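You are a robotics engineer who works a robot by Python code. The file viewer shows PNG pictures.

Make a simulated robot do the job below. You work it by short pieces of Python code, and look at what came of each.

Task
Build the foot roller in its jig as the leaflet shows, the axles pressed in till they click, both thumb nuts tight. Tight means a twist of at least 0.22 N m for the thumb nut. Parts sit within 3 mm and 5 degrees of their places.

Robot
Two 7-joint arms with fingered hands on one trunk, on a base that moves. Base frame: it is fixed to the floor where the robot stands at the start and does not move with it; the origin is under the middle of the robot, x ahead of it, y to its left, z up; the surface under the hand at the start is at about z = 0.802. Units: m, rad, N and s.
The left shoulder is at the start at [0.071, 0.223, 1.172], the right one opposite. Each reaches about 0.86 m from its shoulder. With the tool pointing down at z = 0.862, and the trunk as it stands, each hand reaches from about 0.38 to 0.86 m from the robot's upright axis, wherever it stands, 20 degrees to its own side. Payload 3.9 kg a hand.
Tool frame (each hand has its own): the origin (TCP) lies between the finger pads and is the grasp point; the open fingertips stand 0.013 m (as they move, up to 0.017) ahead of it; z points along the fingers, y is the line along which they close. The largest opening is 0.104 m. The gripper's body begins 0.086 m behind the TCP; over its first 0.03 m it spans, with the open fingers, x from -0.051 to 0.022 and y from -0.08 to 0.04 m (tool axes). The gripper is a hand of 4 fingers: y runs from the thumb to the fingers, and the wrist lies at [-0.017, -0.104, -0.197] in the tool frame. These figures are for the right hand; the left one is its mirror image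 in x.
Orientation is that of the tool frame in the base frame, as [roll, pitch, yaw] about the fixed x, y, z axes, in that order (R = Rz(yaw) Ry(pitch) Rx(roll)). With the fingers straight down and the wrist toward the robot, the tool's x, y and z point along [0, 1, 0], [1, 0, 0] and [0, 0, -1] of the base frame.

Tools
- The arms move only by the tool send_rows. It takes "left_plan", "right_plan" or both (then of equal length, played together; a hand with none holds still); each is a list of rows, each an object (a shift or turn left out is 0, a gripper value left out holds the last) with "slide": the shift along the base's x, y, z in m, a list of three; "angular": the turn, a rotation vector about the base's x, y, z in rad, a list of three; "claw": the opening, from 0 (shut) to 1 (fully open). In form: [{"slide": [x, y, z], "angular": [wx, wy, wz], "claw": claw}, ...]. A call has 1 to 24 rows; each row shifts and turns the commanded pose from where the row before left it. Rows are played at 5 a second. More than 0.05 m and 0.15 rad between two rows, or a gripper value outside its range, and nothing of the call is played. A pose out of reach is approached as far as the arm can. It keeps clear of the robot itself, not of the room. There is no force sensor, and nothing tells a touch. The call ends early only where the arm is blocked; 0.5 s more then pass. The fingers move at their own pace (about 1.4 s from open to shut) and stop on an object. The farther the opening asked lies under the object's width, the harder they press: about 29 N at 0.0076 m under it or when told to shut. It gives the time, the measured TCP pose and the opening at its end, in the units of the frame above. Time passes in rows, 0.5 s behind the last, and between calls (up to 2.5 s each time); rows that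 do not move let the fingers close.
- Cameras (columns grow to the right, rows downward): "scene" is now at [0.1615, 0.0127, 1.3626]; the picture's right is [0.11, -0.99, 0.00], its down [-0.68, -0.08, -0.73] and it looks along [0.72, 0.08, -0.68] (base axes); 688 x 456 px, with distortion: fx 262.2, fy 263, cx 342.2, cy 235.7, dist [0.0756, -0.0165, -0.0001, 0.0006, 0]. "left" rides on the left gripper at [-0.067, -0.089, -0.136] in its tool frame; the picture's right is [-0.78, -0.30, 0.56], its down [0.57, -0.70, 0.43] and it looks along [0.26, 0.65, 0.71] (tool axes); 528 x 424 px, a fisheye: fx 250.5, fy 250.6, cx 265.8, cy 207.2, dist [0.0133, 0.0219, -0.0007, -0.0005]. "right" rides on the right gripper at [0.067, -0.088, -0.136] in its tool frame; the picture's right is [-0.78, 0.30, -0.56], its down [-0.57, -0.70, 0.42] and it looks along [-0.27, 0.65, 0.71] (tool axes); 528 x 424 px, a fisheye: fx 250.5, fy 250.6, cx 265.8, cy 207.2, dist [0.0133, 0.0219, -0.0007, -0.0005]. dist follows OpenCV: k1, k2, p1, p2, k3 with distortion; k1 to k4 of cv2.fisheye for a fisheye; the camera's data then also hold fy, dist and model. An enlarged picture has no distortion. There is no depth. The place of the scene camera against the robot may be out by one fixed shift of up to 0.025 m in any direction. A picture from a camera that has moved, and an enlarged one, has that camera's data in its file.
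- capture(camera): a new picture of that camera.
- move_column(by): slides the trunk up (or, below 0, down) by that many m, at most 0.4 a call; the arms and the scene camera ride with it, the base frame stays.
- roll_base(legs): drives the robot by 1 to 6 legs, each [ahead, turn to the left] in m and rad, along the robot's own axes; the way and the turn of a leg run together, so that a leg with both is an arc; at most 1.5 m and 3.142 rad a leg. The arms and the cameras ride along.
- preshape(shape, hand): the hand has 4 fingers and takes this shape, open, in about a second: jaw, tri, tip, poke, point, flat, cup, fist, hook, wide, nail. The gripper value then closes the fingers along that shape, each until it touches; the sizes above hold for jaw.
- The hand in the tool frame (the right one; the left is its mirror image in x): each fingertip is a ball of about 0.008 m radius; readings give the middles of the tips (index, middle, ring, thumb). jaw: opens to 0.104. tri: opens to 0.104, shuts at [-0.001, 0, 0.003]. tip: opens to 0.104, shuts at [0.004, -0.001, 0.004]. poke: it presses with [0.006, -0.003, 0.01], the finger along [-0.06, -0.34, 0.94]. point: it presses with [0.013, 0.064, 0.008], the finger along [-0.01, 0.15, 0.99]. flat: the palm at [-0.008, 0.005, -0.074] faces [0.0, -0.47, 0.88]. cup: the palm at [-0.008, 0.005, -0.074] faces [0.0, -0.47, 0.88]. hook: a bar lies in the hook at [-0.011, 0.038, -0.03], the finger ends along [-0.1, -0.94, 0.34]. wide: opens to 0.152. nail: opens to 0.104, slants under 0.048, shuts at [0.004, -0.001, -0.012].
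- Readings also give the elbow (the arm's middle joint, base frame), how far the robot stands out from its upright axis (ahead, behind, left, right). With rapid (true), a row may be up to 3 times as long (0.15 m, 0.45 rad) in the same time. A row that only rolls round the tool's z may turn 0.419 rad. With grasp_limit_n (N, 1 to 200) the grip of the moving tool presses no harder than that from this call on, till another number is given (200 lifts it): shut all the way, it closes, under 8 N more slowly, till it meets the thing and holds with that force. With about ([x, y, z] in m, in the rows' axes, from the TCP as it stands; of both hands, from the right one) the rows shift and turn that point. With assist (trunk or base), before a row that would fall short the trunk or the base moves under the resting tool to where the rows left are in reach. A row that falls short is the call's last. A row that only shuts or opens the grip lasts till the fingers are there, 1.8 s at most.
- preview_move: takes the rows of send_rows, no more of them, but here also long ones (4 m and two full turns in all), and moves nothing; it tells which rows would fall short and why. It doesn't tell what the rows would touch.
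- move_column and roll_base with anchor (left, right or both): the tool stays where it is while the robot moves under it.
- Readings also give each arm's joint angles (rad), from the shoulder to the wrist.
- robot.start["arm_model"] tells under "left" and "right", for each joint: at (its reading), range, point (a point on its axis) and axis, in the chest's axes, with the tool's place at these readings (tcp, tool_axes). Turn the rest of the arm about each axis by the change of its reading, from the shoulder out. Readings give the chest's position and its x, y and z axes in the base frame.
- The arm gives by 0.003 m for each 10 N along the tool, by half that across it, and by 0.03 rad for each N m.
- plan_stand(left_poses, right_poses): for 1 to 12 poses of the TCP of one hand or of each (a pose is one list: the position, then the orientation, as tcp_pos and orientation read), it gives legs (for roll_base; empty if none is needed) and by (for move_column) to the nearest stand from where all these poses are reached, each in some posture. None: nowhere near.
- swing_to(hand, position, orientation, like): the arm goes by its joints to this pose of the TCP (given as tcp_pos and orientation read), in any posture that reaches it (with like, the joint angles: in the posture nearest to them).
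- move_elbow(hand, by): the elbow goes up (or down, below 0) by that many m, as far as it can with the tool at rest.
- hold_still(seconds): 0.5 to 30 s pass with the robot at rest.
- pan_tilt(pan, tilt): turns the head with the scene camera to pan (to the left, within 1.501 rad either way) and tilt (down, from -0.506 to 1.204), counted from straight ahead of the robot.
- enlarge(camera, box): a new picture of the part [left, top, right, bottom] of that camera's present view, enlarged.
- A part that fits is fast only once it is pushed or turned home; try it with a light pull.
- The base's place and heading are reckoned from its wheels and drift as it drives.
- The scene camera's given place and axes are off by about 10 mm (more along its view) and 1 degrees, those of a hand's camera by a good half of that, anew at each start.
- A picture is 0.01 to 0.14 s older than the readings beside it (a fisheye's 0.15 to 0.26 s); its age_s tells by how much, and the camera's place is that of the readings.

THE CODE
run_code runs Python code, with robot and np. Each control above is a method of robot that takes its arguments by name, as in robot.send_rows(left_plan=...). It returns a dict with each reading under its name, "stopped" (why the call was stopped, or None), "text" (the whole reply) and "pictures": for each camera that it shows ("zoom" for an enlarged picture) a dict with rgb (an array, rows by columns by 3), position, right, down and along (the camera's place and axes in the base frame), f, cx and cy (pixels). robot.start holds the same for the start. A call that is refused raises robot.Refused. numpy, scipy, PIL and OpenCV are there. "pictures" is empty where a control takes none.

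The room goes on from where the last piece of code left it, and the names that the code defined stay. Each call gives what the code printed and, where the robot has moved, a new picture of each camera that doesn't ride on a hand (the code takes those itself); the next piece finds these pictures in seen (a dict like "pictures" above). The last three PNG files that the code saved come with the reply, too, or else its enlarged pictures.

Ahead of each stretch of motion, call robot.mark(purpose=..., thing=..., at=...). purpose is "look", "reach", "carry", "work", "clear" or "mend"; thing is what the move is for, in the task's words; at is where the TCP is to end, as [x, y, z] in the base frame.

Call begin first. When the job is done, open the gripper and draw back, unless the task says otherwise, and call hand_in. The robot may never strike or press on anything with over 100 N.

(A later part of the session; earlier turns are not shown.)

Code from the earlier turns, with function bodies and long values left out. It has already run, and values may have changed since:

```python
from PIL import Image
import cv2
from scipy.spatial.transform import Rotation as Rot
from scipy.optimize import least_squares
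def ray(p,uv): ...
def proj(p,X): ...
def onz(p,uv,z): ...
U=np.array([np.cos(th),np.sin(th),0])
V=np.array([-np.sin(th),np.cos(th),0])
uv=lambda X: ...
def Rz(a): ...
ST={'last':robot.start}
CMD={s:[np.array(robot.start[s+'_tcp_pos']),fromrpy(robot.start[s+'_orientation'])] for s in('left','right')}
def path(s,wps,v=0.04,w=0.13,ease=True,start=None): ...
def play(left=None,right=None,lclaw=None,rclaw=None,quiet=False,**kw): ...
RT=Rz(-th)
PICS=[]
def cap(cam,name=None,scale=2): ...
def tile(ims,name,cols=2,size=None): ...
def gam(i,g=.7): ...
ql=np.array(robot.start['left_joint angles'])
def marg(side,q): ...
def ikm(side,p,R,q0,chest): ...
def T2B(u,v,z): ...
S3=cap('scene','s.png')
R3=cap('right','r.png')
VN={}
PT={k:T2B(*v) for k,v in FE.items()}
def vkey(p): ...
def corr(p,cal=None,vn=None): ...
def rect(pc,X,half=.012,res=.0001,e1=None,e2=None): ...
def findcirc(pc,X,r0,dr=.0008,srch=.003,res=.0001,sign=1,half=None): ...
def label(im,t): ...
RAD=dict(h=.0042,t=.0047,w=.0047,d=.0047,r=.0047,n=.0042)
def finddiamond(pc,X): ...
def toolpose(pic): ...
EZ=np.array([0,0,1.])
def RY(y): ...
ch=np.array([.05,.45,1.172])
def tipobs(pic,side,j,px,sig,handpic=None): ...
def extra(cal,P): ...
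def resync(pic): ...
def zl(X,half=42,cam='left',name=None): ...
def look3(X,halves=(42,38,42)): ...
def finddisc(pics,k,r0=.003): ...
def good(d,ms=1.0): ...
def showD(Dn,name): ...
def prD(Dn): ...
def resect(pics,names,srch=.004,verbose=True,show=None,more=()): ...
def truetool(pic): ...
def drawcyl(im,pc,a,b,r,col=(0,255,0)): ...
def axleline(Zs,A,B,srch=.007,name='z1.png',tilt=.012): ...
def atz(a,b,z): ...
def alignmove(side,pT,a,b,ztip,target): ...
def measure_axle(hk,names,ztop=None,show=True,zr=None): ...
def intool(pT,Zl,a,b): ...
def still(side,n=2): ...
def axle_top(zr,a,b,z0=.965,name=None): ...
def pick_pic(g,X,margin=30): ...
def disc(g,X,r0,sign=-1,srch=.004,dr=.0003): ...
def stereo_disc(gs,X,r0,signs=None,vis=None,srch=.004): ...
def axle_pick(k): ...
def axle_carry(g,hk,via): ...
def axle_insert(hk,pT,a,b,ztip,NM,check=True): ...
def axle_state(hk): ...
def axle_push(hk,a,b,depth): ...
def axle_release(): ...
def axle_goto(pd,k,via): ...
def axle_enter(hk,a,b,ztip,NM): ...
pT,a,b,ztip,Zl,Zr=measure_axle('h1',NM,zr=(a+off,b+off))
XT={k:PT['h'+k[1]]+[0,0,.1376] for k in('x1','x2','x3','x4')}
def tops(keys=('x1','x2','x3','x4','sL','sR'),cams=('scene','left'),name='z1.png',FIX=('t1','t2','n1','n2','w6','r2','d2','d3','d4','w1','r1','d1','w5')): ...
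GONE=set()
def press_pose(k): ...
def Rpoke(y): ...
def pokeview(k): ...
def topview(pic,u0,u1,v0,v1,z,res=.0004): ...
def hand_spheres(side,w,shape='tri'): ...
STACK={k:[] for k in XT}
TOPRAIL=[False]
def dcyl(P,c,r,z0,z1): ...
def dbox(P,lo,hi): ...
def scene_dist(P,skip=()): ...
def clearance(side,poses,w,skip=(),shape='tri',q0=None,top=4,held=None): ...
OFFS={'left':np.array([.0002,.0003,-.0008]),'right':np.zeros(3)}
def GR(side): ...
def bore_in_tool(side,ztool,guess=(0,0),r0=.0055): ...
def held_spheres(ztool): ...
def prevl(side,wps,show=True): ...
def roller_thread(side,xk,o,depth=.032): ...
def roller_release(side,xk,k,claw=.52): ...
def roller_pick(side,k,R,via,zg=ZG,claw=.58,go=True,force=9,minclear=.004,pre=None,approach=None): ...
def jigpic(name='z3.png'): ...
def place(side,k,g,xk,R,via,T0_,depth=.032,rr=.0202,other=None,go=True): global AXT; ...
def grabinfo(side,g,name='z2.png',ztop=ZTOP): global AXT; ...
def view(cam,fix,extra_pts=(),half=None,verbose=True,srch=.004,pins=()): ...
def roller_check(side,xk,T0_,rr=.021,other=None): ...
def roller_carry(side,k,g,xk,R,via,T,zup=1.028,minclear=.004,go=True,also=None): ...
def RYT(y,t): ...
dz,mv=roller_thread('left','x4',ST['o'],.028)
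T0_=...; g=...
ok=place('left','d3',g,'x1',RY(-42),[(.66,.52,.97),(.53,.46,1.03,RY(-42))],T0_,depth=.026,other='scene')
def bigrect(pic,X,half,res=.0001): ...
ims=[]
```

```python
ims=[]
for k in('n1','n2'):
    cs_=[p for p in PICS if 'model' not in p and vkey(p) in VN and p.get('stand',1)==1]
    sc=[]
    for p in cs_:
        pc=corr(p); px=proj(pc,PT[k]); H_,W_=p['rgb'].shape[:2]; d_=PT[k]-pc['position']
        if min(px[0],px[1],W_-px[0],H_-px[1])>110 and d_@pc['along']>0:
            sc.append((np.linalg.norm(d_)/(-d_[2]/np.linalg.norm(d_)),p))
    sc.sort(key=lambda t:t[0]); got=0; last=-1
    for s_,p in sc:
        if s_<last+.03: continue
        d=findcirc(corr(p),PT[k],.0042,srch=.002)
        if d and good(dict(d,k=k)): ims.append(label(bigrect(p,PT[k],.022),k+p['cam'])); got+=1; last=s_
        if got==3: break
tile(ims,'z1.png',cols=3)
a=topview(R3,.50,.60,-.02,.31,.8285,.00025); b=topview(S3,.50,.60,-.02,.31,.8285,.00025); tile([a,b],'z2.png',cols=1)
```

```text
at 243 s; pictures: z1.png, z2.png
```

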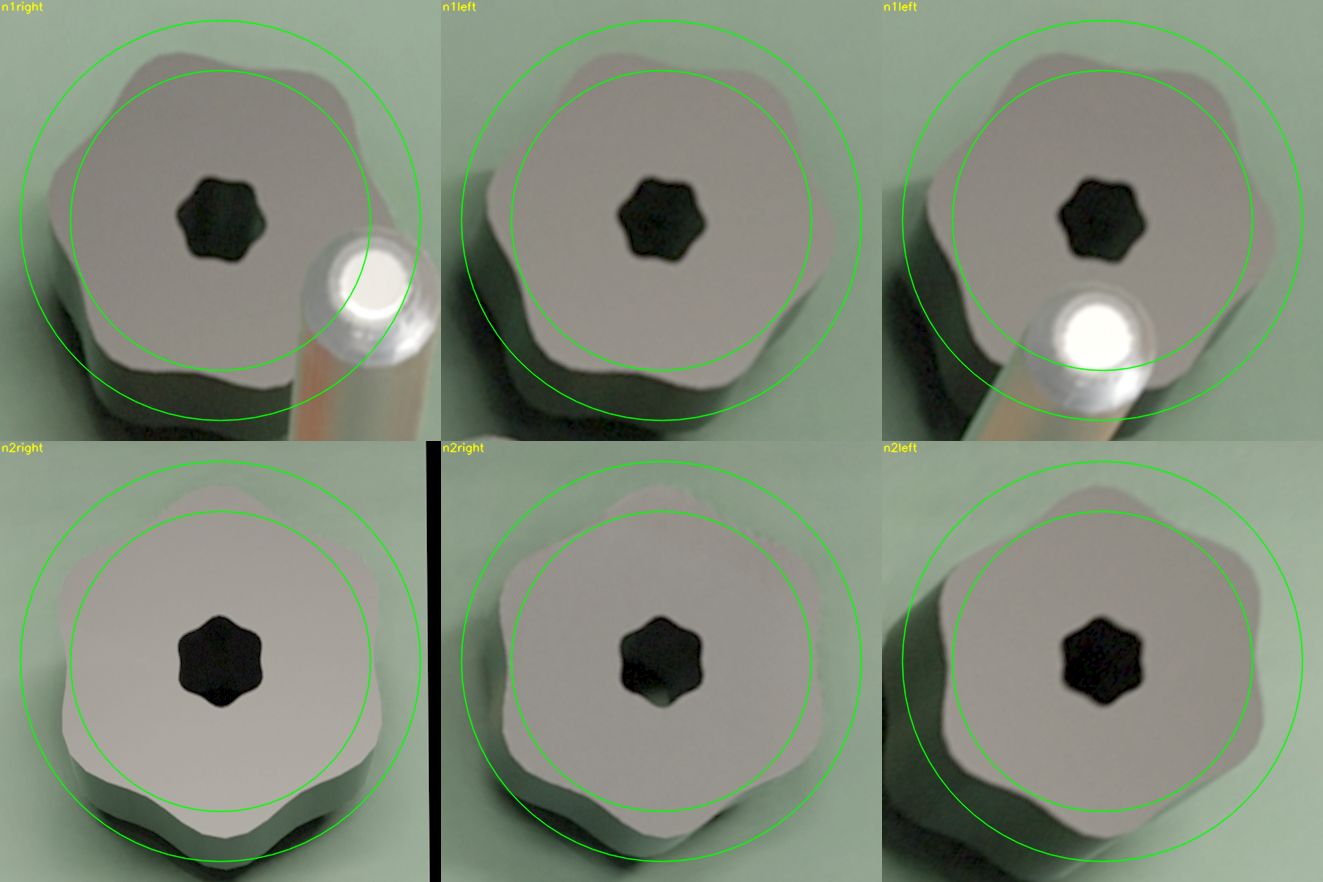

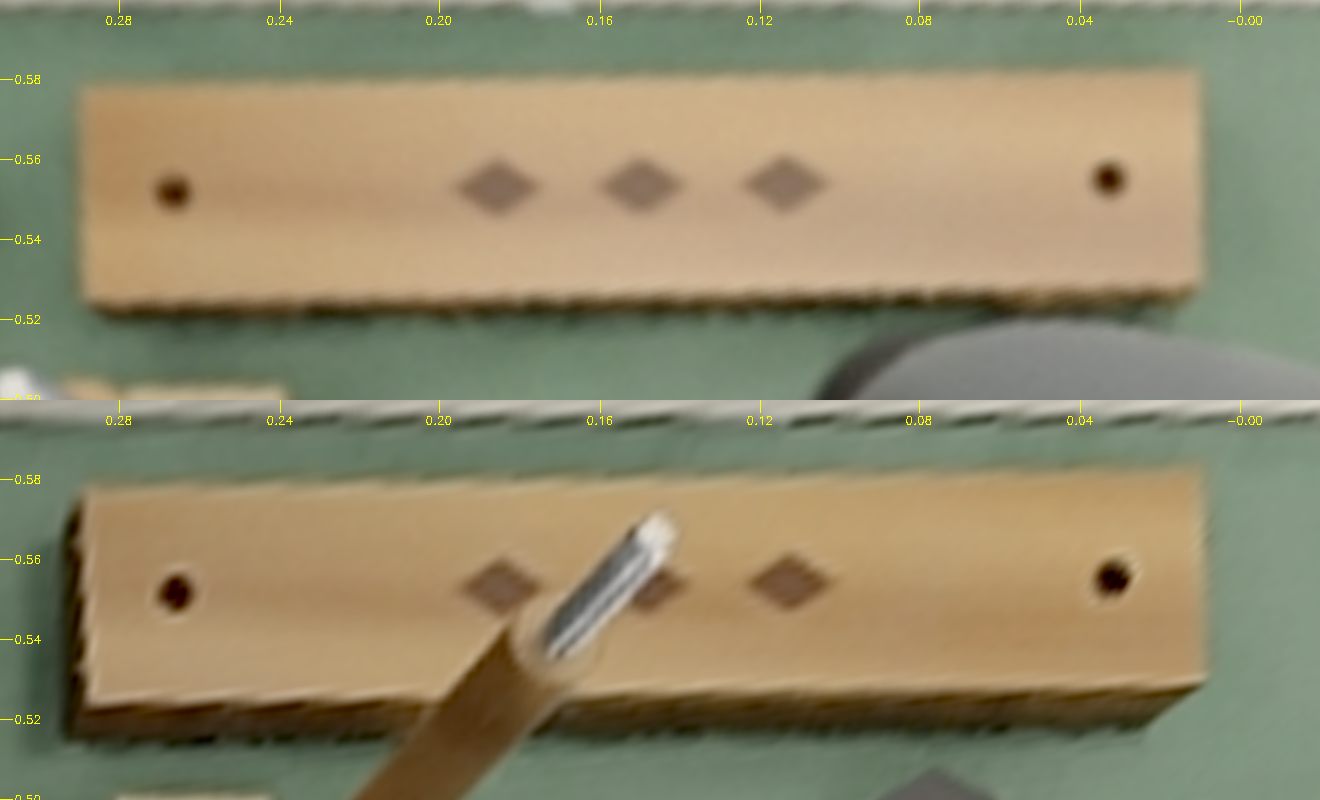

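```python
STACK['x1']=['d1','w2','d3']
for tr in(False,True):
    TOPRAIL[0]=tr
    for y,lean in((-126.7,0),(-118,0),(-110,0),(-96.7,0)):
        R=RY(y); g_=PT['n1'].copy(); g_[2]=.827; q,e=ikm('left',RT@g_,RT@R,ql,ch)
        print(tr,y,f'ik {e*1000:.0f}mm m{marg("left",q):.2f}',q.round(2),end=''); clearance('left',[(g_+[0,0,dz],R) for dz in(0,.03,.06,.1,.15)],.05,skip=('n1',),q0=q,top=4)
TOPRAIL[0]=False
for off in(.02,.03):
    g_=T2B(.5529,.1486-off,.8255); R=RY(.83); q,e=ikm('right',RT@g_,RT@R,np.array(ST['last']['right_joint angles']),ch)
    print(off,f'ik {e*1000:.0f}mm m{marg("right",q):.2f}',q.round(2),end=''); clearance('right',[(g_+[0,0,dz],R) for dz in(0,.03,.06,.1,.15)],.072,skip=('top',),q0=q,top=5,shape='jaw')
```

```text
False -126.7 ik 0mm m0.67 [ 1.07  0.31 -1.05  1.33  1.66 -1.33 -1.16]  clear: mat 5mm (tip,row 0), stand 9mm (wrist,row 1), top 9mm (finger,row 0), rail 11mm (finger,row 0)
False -118 ik 0mm m0.72 [ 0.99  0.34 -1.    1.43  1.54 -1.29 -0.99]  clear: mat 5mm (tip,row 0), top 8mm (finger,row 0), rail 15mm (finger,row 0), x4 22mm (finger,row 0)
False -110 ik 0mm m0.75 [ 0.92  0.35 -0.96  1.51  1.43 -1.25 -0.84]  clear: mat 5mm (tip,row 0), top 7mm (finger,row 0), x1 12mm (cam,row 0), sL 19mm (cam,row 0)
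False -96.7 ik 0mm m0.76 [ 0.82  0.36 -0.92  1.62  1.22 -1.21 -0.58]  clear: x1 -7mm (cam,row 0), sL 5mm (cam,row 0), mat 5mm (tip,row 0), top 8mm (finger,row 0)
True -126.7 ik 0mm m0.67 [ 1.07  0.31 -1.05  1.33  1.66 -1.33 -1.16]  clear: mat 5mm (tip,row 0), stand 9mm (wrist,row 1), top 11mm (finger,row 3), rail 11mm (finger,row 0)
True -118 ik 0mm m0.72 [ 0.99  0.34 -1.    1.43  1.54 -1.29 -0.99]  clear: mat 5mm (tip,row 0), top 13mm (cam,row 0), rail 15mm (finger,row 0), x4 22mm (finger,row 0)
True -110 ik 0mm m0.75 [ 0.92  0.35 -0.96  1.51  1.43 -1.25 -0.84]  clear: top -3mm (cam,row 0), mat 5mm (tip,row 0), x1 12mm (cam,row 0), sL 19mm (cam,row 0)
True -96.7 ik 0mm m0.76 [ 0.82  0.36 -0.92  1.62  1.22 -1.21 -0.58]  clear: top -28mm (cam,row 0), x1 -7mm (cam,row 0), sL 5mm (cam,row 0), mat 5mm (tip,row 0)
0.02 ik 0mm m0.57 [ 0.98  1.65 -1.42  1.95 -2.16  0.56 -2.22]  clear: stand 0mm (tip,row 0), mat 4mm (tip,row 0), sR 10mm (cam,row 0), n2 25mm (thumb,row 0), x4 42mm (cam,row 0)
0.03 ik 0mm m0.58 [ 1.02  1.67 -1.47  1.93 -2.13  0.52 -2.25]  clear: stand 0mm (tip,row 0), mat 4mm (tip,row 0), n2 16mm (thumb,row 0), sR 19mm (cam,row 0), x4 51mm (cam,row 0)
at 243 s; pictures: none, as the robot has not moved
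```

```python
STACK['x1']=['d1','w2']
pre=roller_release('left','x1','d3',claw=.5)
RN=RY(-119); OFFS['left']=np.array([0,.001,-.0014]); ZN=.8272
g=PT['n1'].copy(); g[2]=ZN; g=g-RN@GR('left')-OFFS['left']
wps=[(T2B(.49,.41,1.03),RY(-60)),(T2B(.545,.365,1.01),RY(-112)),(T2B(.549,.35,.94),RN),(g+[0,0,.04]+.002*V,RN)]
pp=pre[0][2:]+path('left',wps,v=.04,w=.14,start=pre[0][-1],ease=False)+[(g+[0,0,.018],RN),(g+[0,0,.006],RN),(g,RN)]
m=clearance('left',pp,.046,skip=('n1',),top=6); t=prevl('left',wps+[(g,RN)])
if m>.003 and 'every row' in t:
    play(left=pre[0][:2],lclaw=pre[1][:2],quiet=True)
    robot.mark(purpose='reach',thing='thumb nut',at=g.tolist())
    n=len(pp); r=play(left=pp+[(g,RN)]*3,lclaw=[.5]*4+[.45]*(n-4)+[.38,0,0],grasp_limit_n=9); print(r['left_fingertips'])
    jigpic(); z=zl(g,42,'left'); Image.fromarray(gam(z,.55)).save('z2.png')
```

```text
clear: mat 7mm (tip,row 17), top 10mm (finger,row 17), rail 16mm (finger,row 17), x2 17mm (tip,row 0), x1 18mm (tip,row 0), sL 21mm (tip,row 0)
every row is in reach
left p [0.6339 0.1121 0.8268] d [ 1.1  1.5 -1.8] dR [6. 3. 3.] open 0.0284 q [0.956, 0.288, -0.937, 1.398, 1.484, -1.351, -1.011]
t 250.0 stopped None chest [0.2156, 0.404, 1.1732]
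[[-0.0093, 0.0211, 0.0042], [0.0111, 0.02, 0.0034], [0.0304, -0.0065, -0.0563], [0.0002, -0.0233, 0.0032]]
at 250 s; pictures: scene, z3.png, z2.png
```

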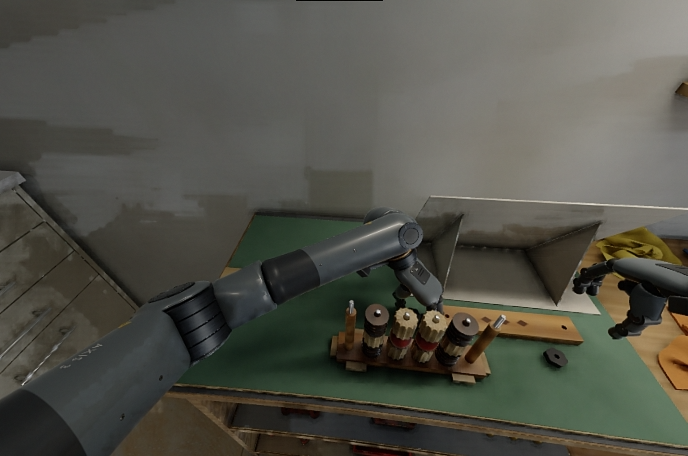

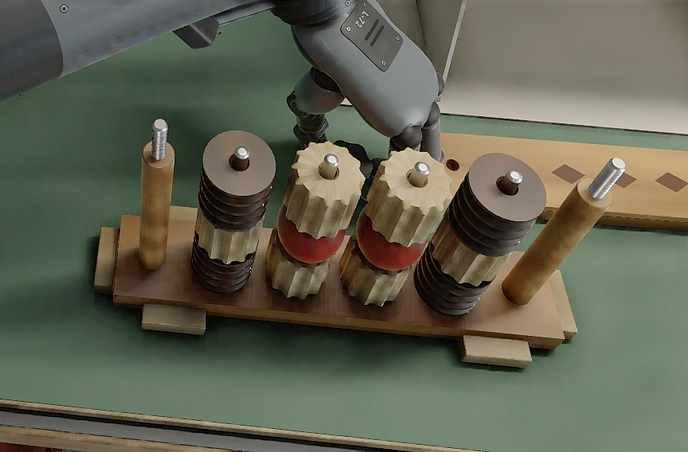

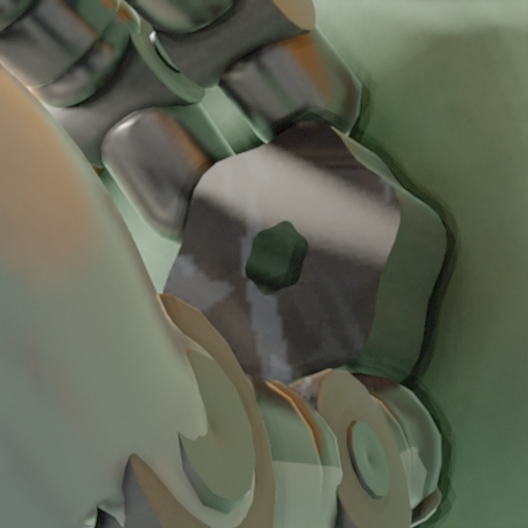

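```python
gl,_=view('left',['t1','t2','n2']); pT,RTl=truetool(gl[0]); print('true-cmd',((pT-CMD['left'][0])*1000).round(1))
def nut_in_tool(side,ztool,guess=(0,0)):
    f=cap(side); p,R=toolpose(f); X=p+R@np.array([guess[0],guess[1],ztool]); z=zl(X,42,side); pc=corr(z,vn={})
    ds=[findcirc(pc,X,.0042,dr=.0002,srch=.005,sign=s) for s in(1,-1)]; d=max(ds,key=lambda d:d['score'])
    return R.T@(d['X']-p),d,z
TN,d,z=nut_in_tool('left',pT[2]-.8285); print(TN*1000,d['score'],d['r']); AXN=RTl.T@-EZ; ZN0=z
GONE.add('n1')
r=robot.preshape(shape='jaw',hand='right'); ST['last']=r
p0=CMD['left'][0]; RW=RY(-75); lw=T2B(.525,.62,1.0)
wl=[(p0+[0,0,.05],RN),(T2B(.548,.36,.96),RN),(T2B(.55,.44,1.02),RY(-105)),(T2B(.54,.56,1.015),RY(-85)),(lw,RW)]
pl=[(p0+[0,0,.008],RN)]; pl+=path('left',wl,start=pl[0],ease=False,v=.04,w=.14)
m1=clearance('left',pl[1:],.035,held=(np.array([[0,0,.003]]),np.array([.018]))); t1=prevl('left',wl)
RR=RY(.83); OFFS['right']=np.array([-.0008,.001,-.0008])
gR=T2B(.5533,.1236,.8248)-RR@np.array([0,-.001,0])-OFFS['right']
wr=[(gR+[0,0,.075]-.015*V-.006*U,RR),(gR+[0,0,.03],RR)]; pr=path('right',wr,v=.03)
m2=clearance('right',pr,.08,skip=('top',),shape='jaw'); t2=prevl('right',wr+[(gR,RR),(gR+[0,0,.12],RR),(T2B(.49,.2,1.02),RR),(T2B(.463,.334,1.0),RR),(T2B(.463,.334,.96),RR)])
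if min(m1,m2)>.004 and 'every row' in t1 and 'every row' in t2:
    robot.mark(purpose='reach',thing='top rail',at=gR.tolist())
    play(left=pl+[pl[-1]]*2,right=pr,rclaw=.66)
    cap('right','r.png'); cap('left','l.png')
```

```text
left resect [] [0. 0. 0. 0. 0. 0.] res px None
true-cmd [ 1.1  1.7 -2. ]
[-0.2117  0.3541 -1.9476] 1.055120118579048 0.004322399542845242
  clear: stand 19mm (wrist,row 0), x4 25mm (finger,row 0), x3 25mm (finger,row 1), top 40mm (tip,row 0)
every row is in reach
  clear: sR 21mm (cam,row 5), stand 30mm (tip,row 5), n2 30mm (tip,row 5), mat 34mm (tip,row 5)
every row is in reach
left p [0.7193 0.3809 0.999 ] d [ 0.3  2.7 -1. ] dR [ 2.  8. -1.] open 0.0271 q [0.466, 1.108, -0.227, 2.215, 1.642, -1.398, -0.374]
right p [ 0.5605 -0.0909  0.8557] d [-0.5  3.1  0.1] dR [2. 1. 3.] open 0.0712 q [0.543, 1.665, -0.874, 1.941, -2.012, 0.644, -2.435]
t 254.2 stopped None chest [0.2155, 0.4035, 1.1727]
at 254 s; pictures: scene, r.png, l.png
```

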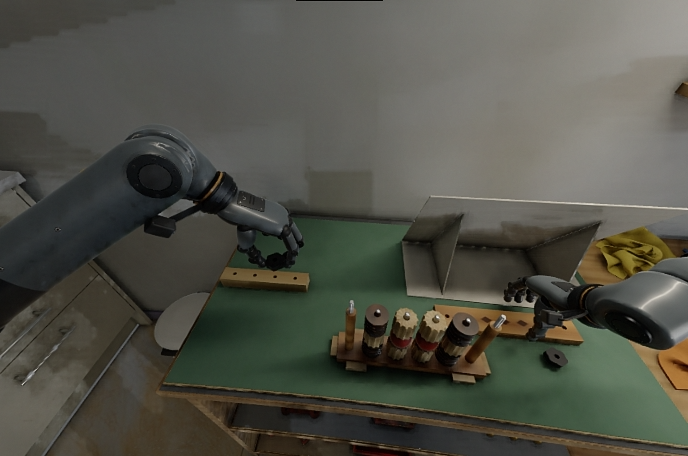

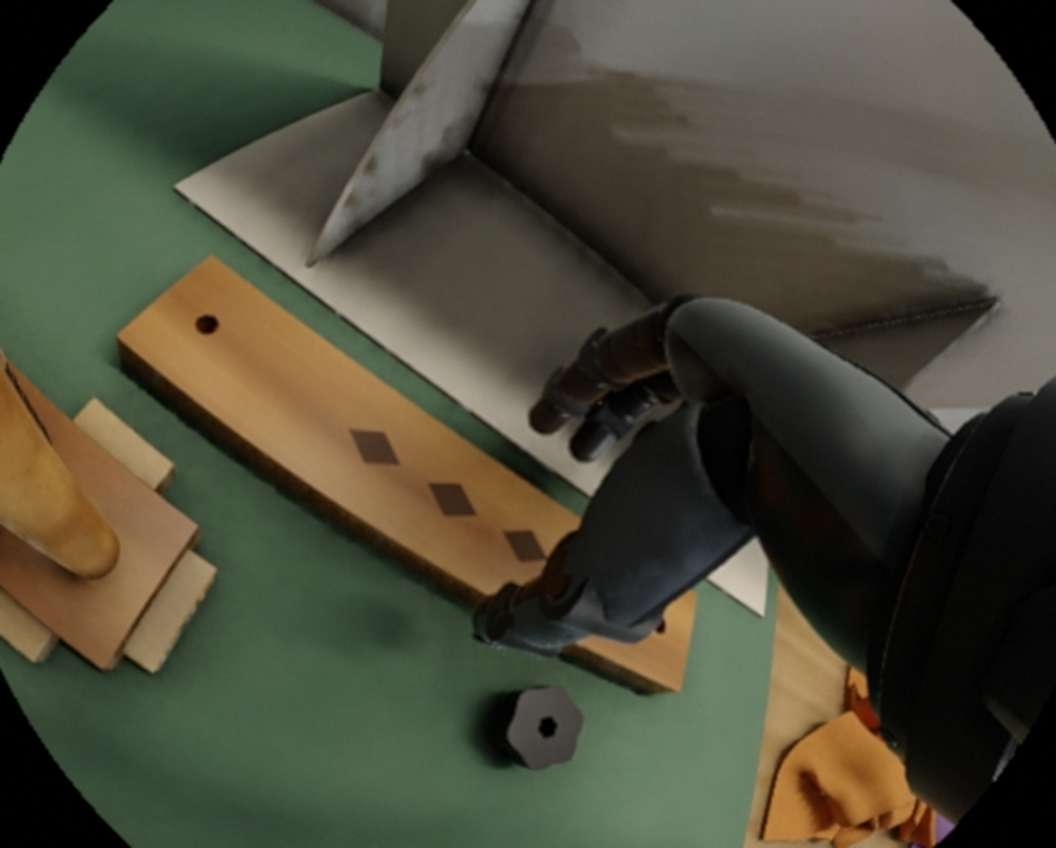

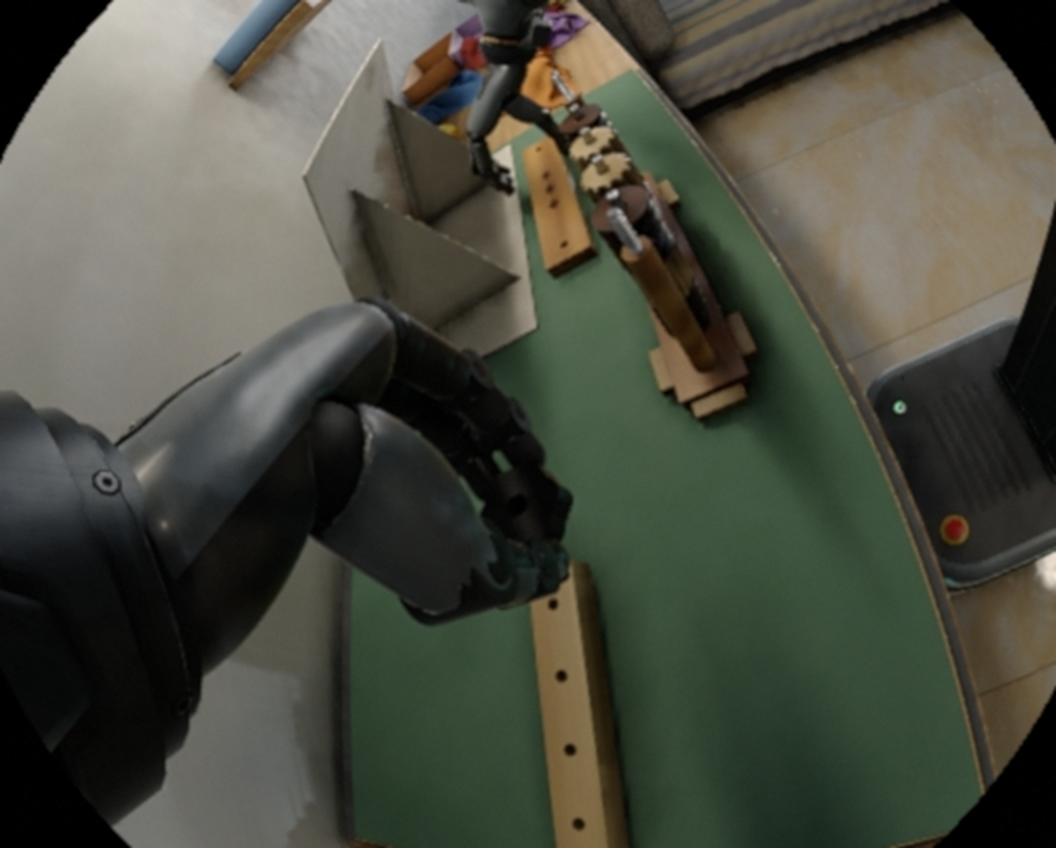

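```python
def diamonds(g,keys=('g1','g2','g3'),P=None):
    out=[]
    for k in keys:
        X=(P or PT)[k]; p_=pick_pic(g,X,60); d=finddiamond(corr(p_),X) if p_ is not None else None
        if d and d[1]>17500: out.append((p_,k,d[0],.6))
    return out
gr,ob=view('right',['t1','n2'],[PT[k] for k in('g1','g2','g3')],verbose=False)
ob=resect(gr,['t1','n2'],more=diamonds(gr))
pT,RTr=truetool(gr[0]); print('true-cmd',((pT-CMD['right'][0])*1000).round(1),(Rot.from_matrix(RTr@CMD['right'][1].T).as_rotvec()*1000).round(1))
gs,_=view('scene',['t1','t2','n2','k1','k2','k3','k4'],[PT['sL'],PT['sR']]+list(XT.values()))
gl,_=view('left',['t1','t2','k1','k2','k3','k4'],[PT['sL'],PT['sR']]+list(XT.values()))
vis=[]
for k,X0,r0 in [(k,XT[k],.0022) for k in XT]+[('sL',PT['sL'],.003),('sR',PT['sR'],.003)]:
    o_=[]
    for g_ in(gs,gl):
        d=disc(g_,X0,r0,-1,srch=.0015); vis.append(label(cv2.resize(d['vis'],(130,130)),k+d['pic']['cam'][0])); o_.append(((d['X']-X0)@RT.T*1000)[:2].round(1).tolist()+[round(d['score'],2)])
    print(k,o_)
tile(vis,'z1.png',cols=6); GS0,GL0=gs,gl
```

```text
right resect ['t1', 'n2'] [ 0.5 -0.7  1.7  0.7  0.6 -0.1] res px 0.03
true-cmd [-0.3  1.2 -0.2] [0.7 3.1 2.3]
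scene resect ['t1', 't2', 'n2', 'k1', 'k2', 'k3', 'k4'] [-0.7 -0.   0.3  0.2 -1.5  0. ] res px 0.54
left resect ['k1', 'k2', 'k3', 'k4'] [ 0.3 -0.8  2.   2.  -0.3 -1.1] res px 0.29
x1 [[0.3, 0.1, np.float64(1.36)], [-0.1, -0.5, np.float64(1.13)]]
x2 [[0.0, -0.1, np.float64(1.4)], [1.6, 2.4, np.float64(0.96)]]
x3 [[0.2, 0.1, np.float64(1.28)], [1.6, 2.4, np.float64(1.13)]]
x4 [[0.3, 0.0, np.float64(1.33)], [1.3, 2.1, np.float64(0.93)]]
sL [[-0.3, 0.1, np.float64(1.6)], [0.0, 0.9, np.float64(1.2)]]
sR [[0.1, -0.1, np.float64(1.79)], [-3.1, -1.6, np.float64(0.76)]]
at 254 s; pictures: z1.png
```

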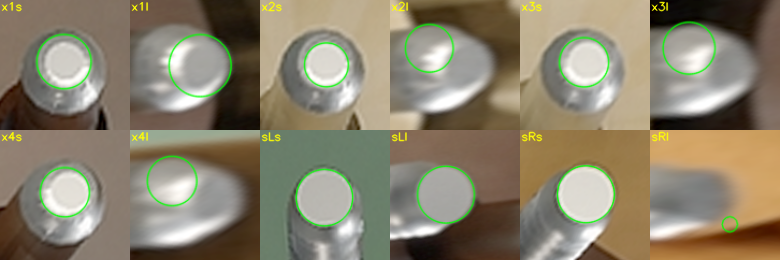

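```python
a=cap('scene'); b=cap('right'); c=cap('left')
tile([gam(b),gam(c)],'z1.png',2)
Image.fromarray(gam(a)).resize((1376,912),Image.LANCZOS).save('z2.png')
print(ST['last'].keys())
print({k:np.round(uv(PT[k]),4) for k in ['t1','t2','g1','g2','g3','sL','sR','n2']})
print(RAD)
```

```text
dict_keys(['stopped', 'text', 'clock', 'left_tcp_pos', 'left_orientation', 'left_opening', 'left_shape', 'left_fingertips', 'left_joint angles', 'left_elbow', 'right_tcp_pos', 'right_orientation', 'right_opening', 'right_shape', 'right_fingertips', 'right_joint angles', 'right_elbow', "left joints allow a turn about the tool's z of", "right joints allow a turn about the tool's z of", 'trunk travel left (down, up)', 'robot x, y, heading', 'stands out', 'chest position', 'chest axes', 'head pan, tilt', 'pictures'])
{'t1': array([0.5512, 0.2654, 0.8284]), 't2': array([0.5546, 0.0317, 0.8286]), 'g1': array([0.5522, 0.1846, 0.829 ]), 'g2': array([0.5527, 0.1486, 0.8292]), 'g3': array([0.5533, 0.1127, 0.829 ]), 'sL': array([0.4624, 0.4752, 0.986 ]), 'sR': array([0.4636, 0.2418, 0.986 ]), 'n2': array([0.4901, 0.0757, 0.8286])}
{'h': 0.0042, 't': 0.0047, 'w': 0.0047, 'd': 0.0047, 'r': 0.0047, 'n': 0.0042, 'k': 0.0046}
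at 254 s; pictures: z1.png, z2.png
```

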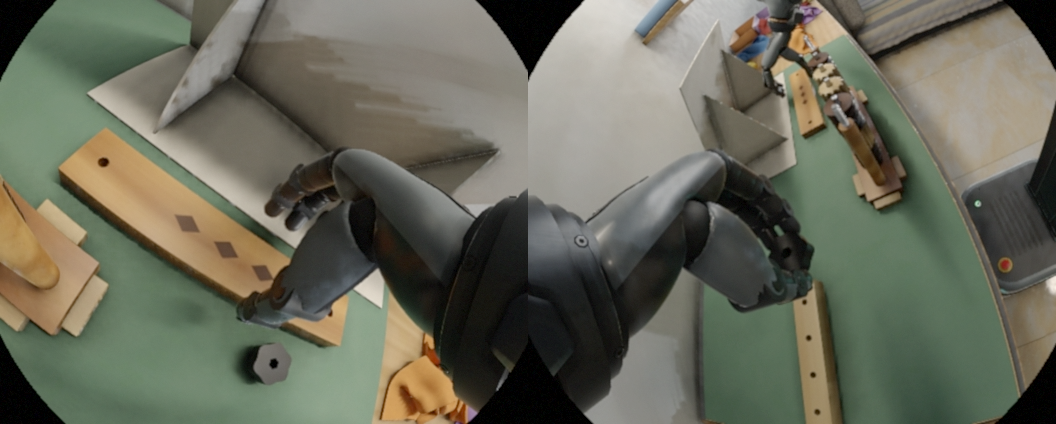

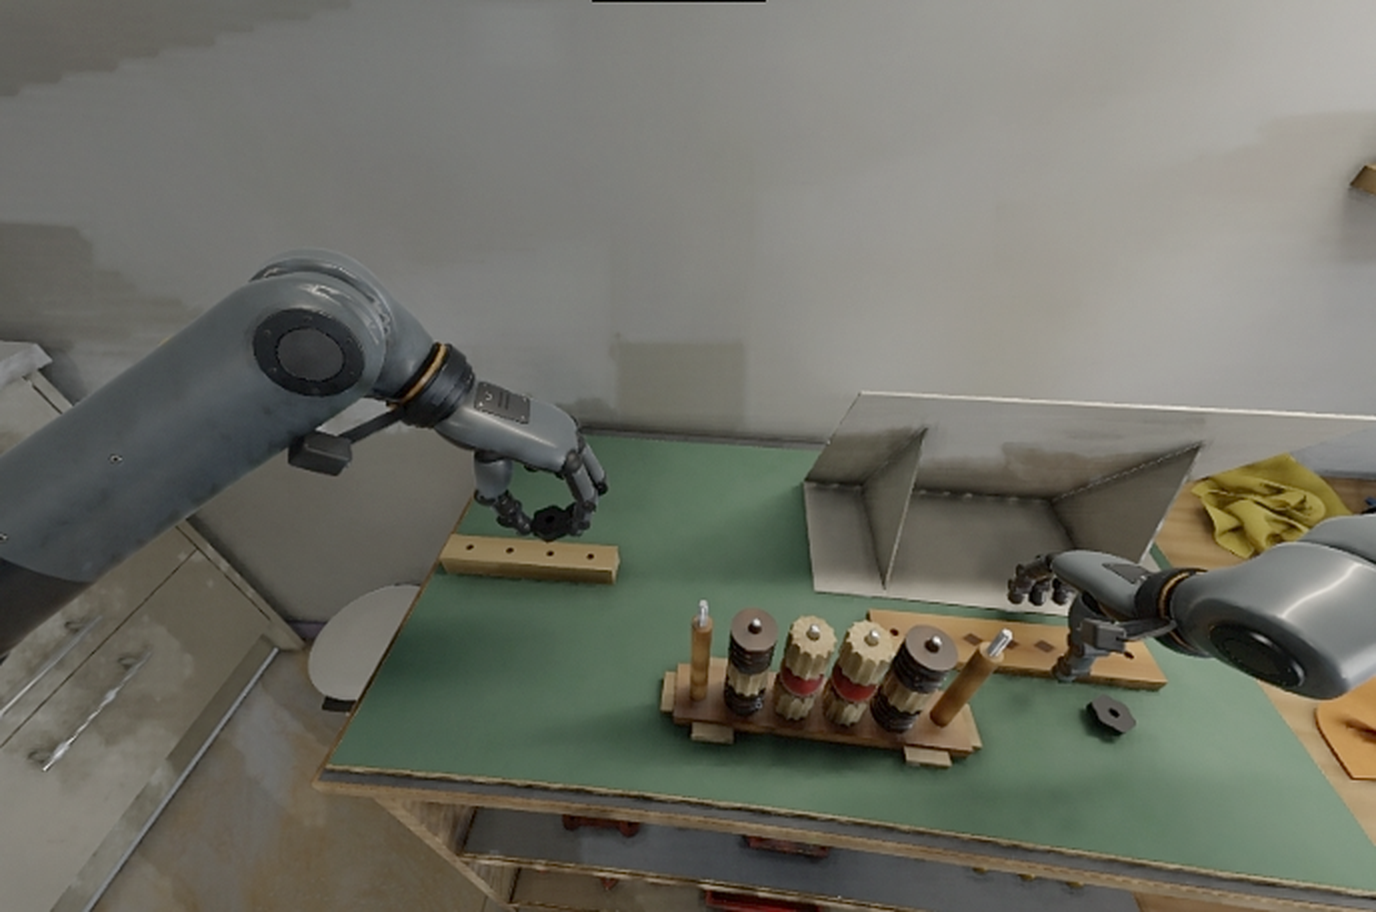

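```python
robot.mark(purpose='reach',thing='top rail',at=gR.tolist())
g2=gR+np.array([-0.0005,-0.0002,-0.0005])
ps=path('right',[(g2,RR)],v=0.012)
r=play(right=ps,rclaw=0.66,grasp_limit_n=20)
r=play(right=[ps[-1]]*3,rclaw=0.0)
print(r['right_fingertips'],r['left_opening'])
gg,ob=view('right',['n2'],[PT[k] for k in('t1','g1','g2','g3')])
b=cap('right'); tile([gam(b),gam(zl(PT['g3'],60,'scene'))],'z1.png',2)
```

```text
right p [ 0.5607 -0.0925  0.8236] d [ 0.2  1.7 -1.5] dR [2. 1. 3.] open 0.0712 q [0.515, 1.6, -0.897, 1.901, -2.1, 0.62, -2.402]
t 255.4 stopped None chest [0.2157, 0.403, 1.1727]
right p [ 0.5606 -0.0924  0.8235] d [ 0.1  1.8 -1.6] dR [2. 1. 3.] open 0.0453 q [0.515, 1.6, -0.897, 1.902, -2.1, 0.62, -2.4]
t 257.4 stopped None chest [0.2156, 0.403, 1.1727]
[[0.0093, 0.0278, 0.0042], [-0.0105, 0.0283, 0.0037], [-0.0319, 0.0284, 0.0007], [-0.0002, -0.0362, 0.0028]] 0.0264
right resect ['n2'] [ 0.2  0.8 -0.6 -0.7  0.1 -0. ] res px 0.02
at 257 s; pictures: scene, z1.png
```

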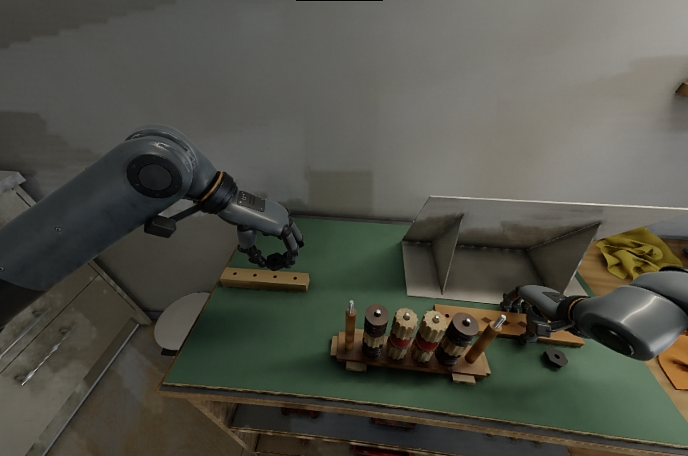

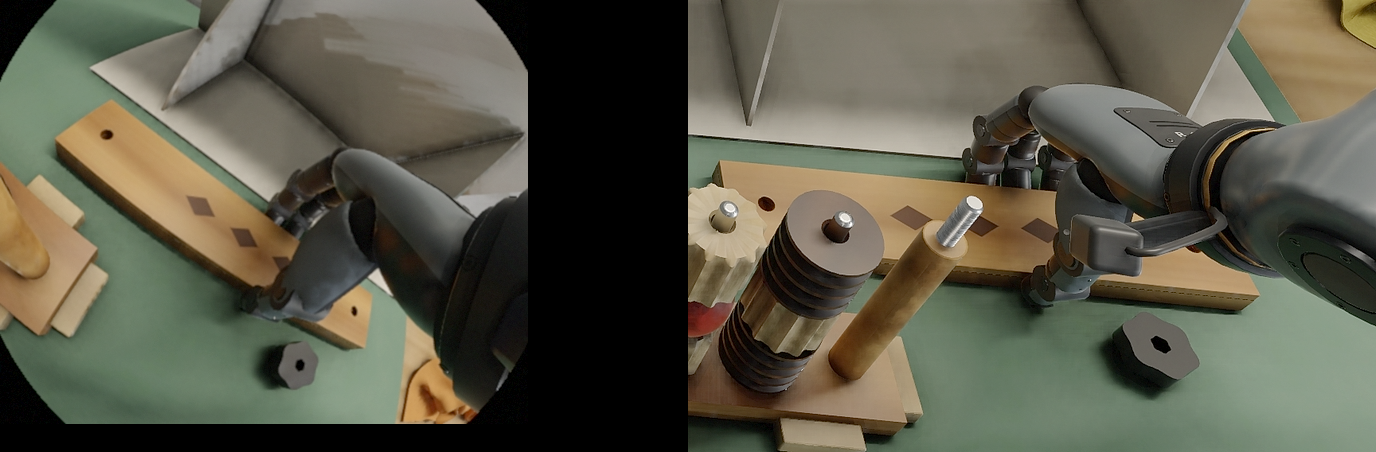

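```python
def railmeas(guess,vis=None,srch=.005):
    """guess: dict k->3D point (map); returns rays in tool frame + points"""
    out={}
    for k in('t1','t2'):
        z=zl(guess[k],42,'right'); pc=corr(z)
        d=findcirc(pc,guess[k],.0047,dr=.0004,srch=srch,sign=1)
        out[k]=(z,d)
        if vis is not None: vis.append(d['vis'])
    return out
vis=[]
o=railmeas({k:PT[k] for k in('t1','t2')},vis)
for k in o:
    z,d=o[k]; p,R=truetool(z)
    print(k,np.round(uv(d['X']),4),'r',round(d['r']*1000,2),round(d['score'],2),'tool',(R.T@(d['X']-p)*1000).round(1))
print('true-cmd',((p-CMD['right'][0])*1000).round(1),(Rot.from_matrix(R@CMD['right'][1].T).as_rotvec()*1000).round(1))
print('dist',np.linalg.norm(o['t1'][1]['X']-o['t2'][1]['X']), np.linalg.norm(PT['sL']-PT['sR']))
gs,ob=view('scene',['n2','k1','k2','k3','k4'],[PT['t1'],PT['g1'],PT['g3']])
d=disc(gs,PT['t1'],.0047,1,.005); print('scene t1',np.round(uv(d['X']),4),d['score']); vis.append(d['vis'])
for k in('g1','g3'):
    p_=pick_pic(gs,PT[k],60); dd=finddiamond(corr(p_),PT[k]); 
    if dd: print('scene',k,np.round(uv(onz(corr(p_),dd[0],PT[k][2])),4),dd[1])
for k in('g1','g2'):
    z=zl(PT[k],42,'right'); dd=finddiamond(corr(z),PT[k]); 
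    if dd: print('right',k,np.round(uv(onz(corr(z),dd[0],PT[k][2])),4),dd[1])
tile([cv2.resize(v,(300,300)) for v in vis],'z1.png',3)
```

```text
t1 [0.5522 0.2659 0.8284] r 4.58 1.58 tool [141.9   0.4  -3.2]
t2 [0.5507 0.0315 0.8286] r 4.54 1.84 tool [-92.4  -5.1  -3.5]
true-cmd [-0.3  1.6 -0. ] [1.4 2.6 2.3]
dist 0.2343484367599207 0.23340308481251917
scene resect ['n2', 'k1', 'k2', 'k3', 'k4'] [-0.6 -0.   0.2  0.  -1.7  0.2] res px 0.44
scene t1 [0.5518 0.2654 0.8284] 2.0124787086840032
scene g1 [0.5512 0.1847 0.829 ] 19118
right g1 [0.5515 0.1849 0.829 ] 19327
right g2 [0.5512 0.1487 0.8292] 19413
at 257 s; pictures: z1.png
```

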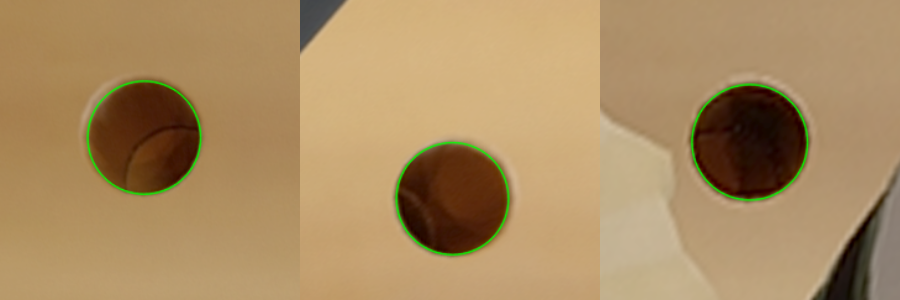

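```python
TT={}
for k in o:
    z,d=o[k]; p,R=truetool(z); TT[k]=R.T@(d['X']-p)
RAILZ0={k:o[k][0] for k in o}
OFFS['right']=np.array([-.0003,.0014,-.0002])
def railpose(TT,ztop,level=True):
    """tool pose that puts the holes over the studs, rail top at ztop"""
    a=TT['t1']-TT['t2']; m=(TT['t1']+TT['t2'])/2
    b=PT['sL']-PT['sR']; b[2]=0
    R0=RY(0); a0=R0@a
    ang=np.arctan2(b[1],b[0])-np.arctan2(a0[1],a0[0])
    R=Rz(ang)@R0
    if level:
        a1=R@a; ax=np.cross(a1/np.linalg.norm(a1),b/np.linalg.norm(b)); R=Rot.from_rotvec(ax).as_matrix()@R
    c=(PT['sL']+PT['sR'])/2; c[2]=ztop
    return c-R@m,R,np.rad2deg(ang)
pH,RH,ang=railpose(TT,0.986+0.018+0.014,level=False); print(uv(pH),ang)
pH=pH-OFFS['right']
u0,v0,z0=uv(CMD['right'][0])
wps=[(T2B(u0,v0,0.85),RR),(T2B(u0-.014,v0,0.95),RR),(T2B(u0-.02,v0+.02,1.005),RR),(T2B(u0-.035,v0+.07,1.03),RH),(pH+[0,0,.014]+V*-.03+U*.008,RH),(pH,RH)]
ps=path('right',wps,v=0.03)
xs=np.linspace(-.105,.155,14); held=(np.array([[x,y,.0056] for x in xs for y in(-.02,.016)]),np.array([.0095]*28))
print(len(ps)); clearance('right',ps[2:],0.05,skip=('top',),shape='jaw',held=held,top=7)
prevl('right',wps)
```

```text
[0.4661 0.3338 1.0146] 1.62334784553151
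15
  clear: sR 16mm (held,row 12), sL 18mm (held,row 12), x4 25mm (held,row 2), x1 36mm (held,row 12), x3 36mm (held,row 12), x2 36mm (held,row 12), stand 50mm (finger,row 4)
every row is in reach
at 257 s; pictures: scene
```

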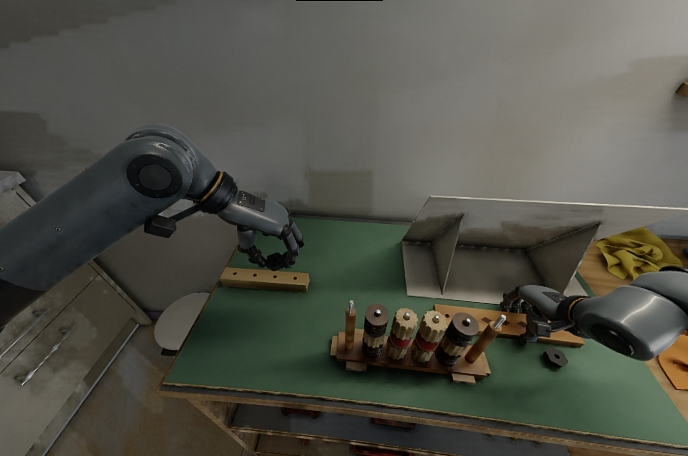

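```python
robot.mark(purpose='carry',thing='top rail',at=(pH-np.array([0,0,.044])).tolist())
wps1=[(T2B(u0,v0,0.85),RR),(T2B(u0-.014,v0,0.95),RR),(T2B(u0-.02,v0+.02,1.005),RR)]
ps=path('right',wps1,v=0.03)
r=play(right=ps)
def railtool(TT,vis=None,srch=.005):
    out={}
    f=cap('right'); p,R=toolpose(f)
    for k in('t1','t2'):
        X=p+R@TT[k]; z=zl(X,42,'right'); pc=corr(z); pt,Rt=truetool(z); X=pt+Rt@TT[k]
        ds=[findcirc(pc,X,.0046,dr=.0003,srch=srch,sign=s) for s in(1,)]; d=max(ds,key=lambda d:d['score'])
        out[k]=dict(z=z,d=d,T=Rt.T@(d['X']-pt),o=Rt.T@(pc['position']-pt))
        if vis is not None: vis.append(cv2.resize(d['vis'],(260,260)))
        print(k,(out[k]['T']*1000).round(1),'was',(TT[k]*1000).round(1),'r',round(d['r']*1000,2),round(d['score'],2))
    return out
vis=[]; o2=railtool(TT,vis)
tile(vis,'z1.png',2); b=cap('right'); c=cap('left'); tile([gam(b),gam(c)],'z2.png',2)
```

```text
right p [ 0.549  -0.0651  1.0049] d [-0.5  3.1 -0.1] dR [1. 1. 3.] open 0.0453 q [0.663, 1.969, -0.707, 2.105, -1.593, 0.791, -2.564]
t 259.4 stopped None chest [0.2152, 0.4037, 1.1734]
t1 [139.4  -2.5  -3.2] was [141.9   0.4  -3.2] r 4.38 1.6
t2 [-95.4  -3.4  -3.5] was [-92.4  -5.1  -3.5] r 4.69 1.93
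at 259 s; pictures: scene, z1.png, z2.png
```

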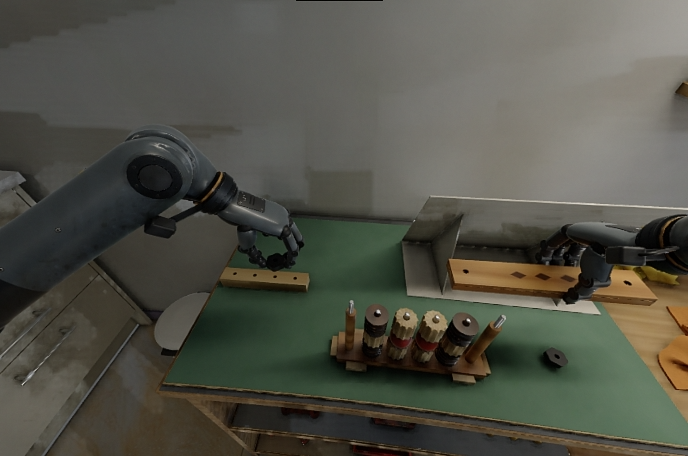

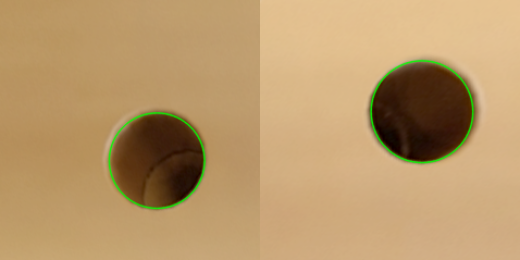

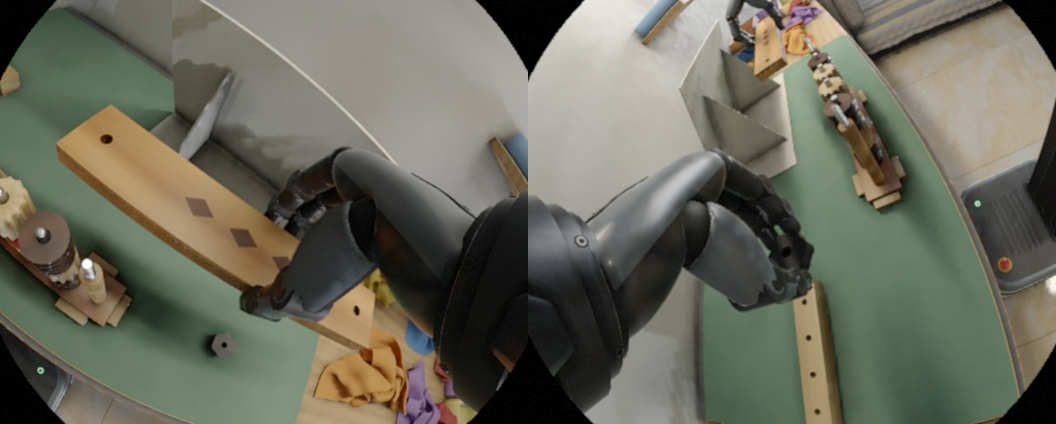

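```python
pt,Rt=truetool(o2['t1']['z'])
Xg={'t1':pt+Rt@np.array([.142,.0004,.001]),'t2':pt+Rt@np.array([-.092,-.005,-.006])}
gs,ob=view('scene',['n2','k1','k2','k3','k4'],[Xg['t1'],Xg['t2']],pins=('x1','x2','x3','x4'))
gr,ob=view('right',['n2'],[Xg['t1'],Xg['t2']],pins=('x4','sR'))
vis=[]
pt,Rt=truetool(gr[0]); print('true-cmd',((pt-CMD['right'][0])*1000).round(1),(Rot.from_matrix(Rt@CMD['right'][1].T).as_rotvec()*1000).round(1))
TT2={}
for k in Xg:
    X,res=stereo_disc([gs,gr],Xg[k],.0046,signs=(1,1),vis=vis,srch=.005)
    X,res=stereo_disc([gs,gr],X,.0046,signs=(1,1),vis=vis,srch=.002)
    TT2[k]=Rt.T@(X-pt); print(k,uv(X).round(4),res,'tool',(TT2[k]*1000).round(1))
print(np.linalg.norm(TT2['t1']-TT2['t2']))
tile(vis,'z1.png',4)
```

```text
scene resect ['n2', 'k1', 'k2', 'k3', 'k4', 'x1', 'x2', 'x3', 'x4'] [-1.2  0.1  0.3  0.2 -0.9  0.1] res px 0.52
right resect ['n2', 'sR'] [-0.6  1.2  1.4  2.2 -1.1  0.1] res px 0.55
true-cmd [-0.6  0.5 -0.8] [2.4 2.7 3.9]
t1 [0.5329 0.2852 1.0024] [0.0003, 0.0003] tool [142.3   1.2   2. ]
t2 [0.5282 0.0551 1.0143] [0.0, 0.0] tool [-87.6  -7.7 -10.2]
0.23043989584565017
at 259 s; pictures: z1.png
```

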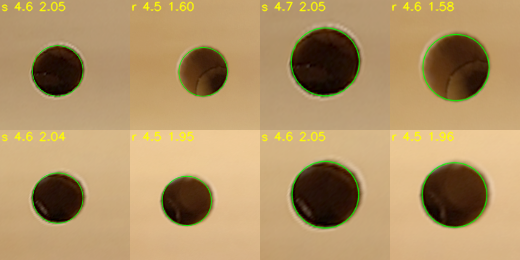

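```python
LR=.2338
RM={'t1':LR/2,'t2':-LR/2,'g1':.036,'g2':0.,'g3':-.036}
def railobs(grids,A,B,vis=None,srch=.002):
    ob=[]; c=(A+B)/2; e=(A-B)/np.linalg.norm(A-B)
    for g in grids:
        for k,s in RM.items():
            X=c+e*s; p_=pick_pic(g,X,40)
            if p_ is None: continue
            pc=corr(p_)
            if k[0]=='t':
                d=findcirc(pc,X,.0046,dr=.0003,srch=srch,sign=1)
                if d and d['score']>1.2 and .0043<d['r']<.0049:
                    ob.append((pc,k,d['px'],X))
                    if vis is not None: vis.append(label(cv2.resize(d['vis'],(160,160)),f"{p_['cam'][0]} {k} {d['r']*1000:.1f} {d['score']:.2f}"))
            else:
                d=finddiamond(pc,X)
                if d and 17800<d[1]<21000: ob.append((pc,k,d[0],X))
    return ob
def railfit(ob,A,B):
    def f(x):
        a=A+x[:3]; b=B+x[3:]; c=(a+b)/2; L=np.linalg.norm(a-b); e=(a-b)/L; r=[(L-LR)/.0002]
        for pc,k,px,_ in ob:
            X=c+e*RM[k]+np.array([0,0,.0003 if k[0]=='g' else 0]); d=ray(pc,px); d=d[1] if isinstance(d,tuple) else d
            w=X-pc['position']; r+=list((w-d*(w@d))/.0003)
        return np.r_[r,x/.01]
    s=least_squares(f,np.zeros(6),x_scale=1e-3); cov=np.linalg.inv(s.jac.T@s.jac)
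    print('railfit',[pc['cam'][0]+k for pc,k,_,_ in ob],'maxres mm',(np.abs(s.fun[1:-6]).max()*.3).round(2),'sd',(np.sqrt(np.diag(cov))*1000).round(1))
    return A+s.x[:3],B+s.x[3:]
A=pt+Rt@np.array([.1423,.0012,.002]); B=pt+Rt@np.array([-.0912,-.0057,-.0071])
pts=[A,B]+[(A+B)/2+(A-B)/LR*s for s in(.036,0,-.036)]
gs,_=view('scene',['n2','k1','k2','k3','k4'],pts,pins=('x1','x2','x3','x4'))
gr,_=view('right',['n2'],pts,pins=('x4','sR'))
vis=[]; ob=railobs([gs,gr],A,B,vis); A,B=railfit(ob,A,B)
pt,Rt=truetool(gr[0]); TT2={'t1':Rt.T@(A-pt),'t2':Rt.T@(B-pt)}; print({k:(v*1000).round(1) for k,v in TT2.items()}, uv(A),uv(B))
def drawrail(pic,A,B,roll=0,w=.027,h=.018,L=.1395):
    pc=corr(pic); im=gam(pic).copy(); c=(A+B)/2; e=(A-B)/np.linalg.norm(A-B); y=np.cross([0,0,1],e); y/=np.linalg.norm(y); z=np.cross(e,y)
    y,z=y*np.cos(roll)+z*np.sin(roll),z*np.cos(roll)-y*np.sin(roll)
    C=lambda i,j,k:c+e*L*i+y*w*j-z*h*k
    for a,b in [((1,j,k),(-1,j,k)) for j in(1,-1) for k in(0,1)]+[((i,1,k),(i,-1,k)) for i in(1,-1) for k in(0,1)]+[((i,j,0),(i,j,1)) for i in(1,-1) for j in(1,-1)]:
        P=np.linspace(C(*a),C(*b),30); cv2.polylines(im,[np.round(proj(pc,P)*16).astype(np.int32)],False,(0,255,0),1,cv2.LINE_AA,4)
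    return im
z1=zl(A-[0,0,.009],42,'right'); z2=zl(A-[0,0,.009],42,'left'); z3=zl(A-[0,0,.009],38,'scene')
tile([drawrail(z,A,B) for z in(z1,z2,z3)],'z1.png',3)
```

```text
scene resect ['n2', 'k1', 'k2', 'k3', 'k4', 'x2', 'x3', 'x4'] [-1.1  0.   0.3  0.1 -1.   0.1] res px 0.54
right resect ['n2', 'sR'] [-0.5  1.2  1.4  2.1 -1.1  0.1] res px 0.55
railfit ['st1', 'st2', 'sg1', 'sg2', 'sg3', 'rt1', 'rt2'] maxres mm 0.33 sd [0.3 0.3 0.4 0.2 0.3 0.3]
{'t1': array([142.3,   1.2,   1.7]), 't2': array([-91.3,  -5.4,  -7.3])} [0.5328 0.2852 1.0027] [0.5306 0.0515 1.0113]
at 259 s; pictures: none, as the robot has not moved
```

```python
ims=[drawrail(z,A,B) for z in(z1,z2,z3)]
print([i.shape for i in ims])
tile(ims[:2],'z2.png',2); tile(ims[2:],'z3.png',1)
```

```text
[(528, 528, 3), (528, 528, 3), (452, 688, 3)]
at 259 s; pictures: z2.png, z3.png
```

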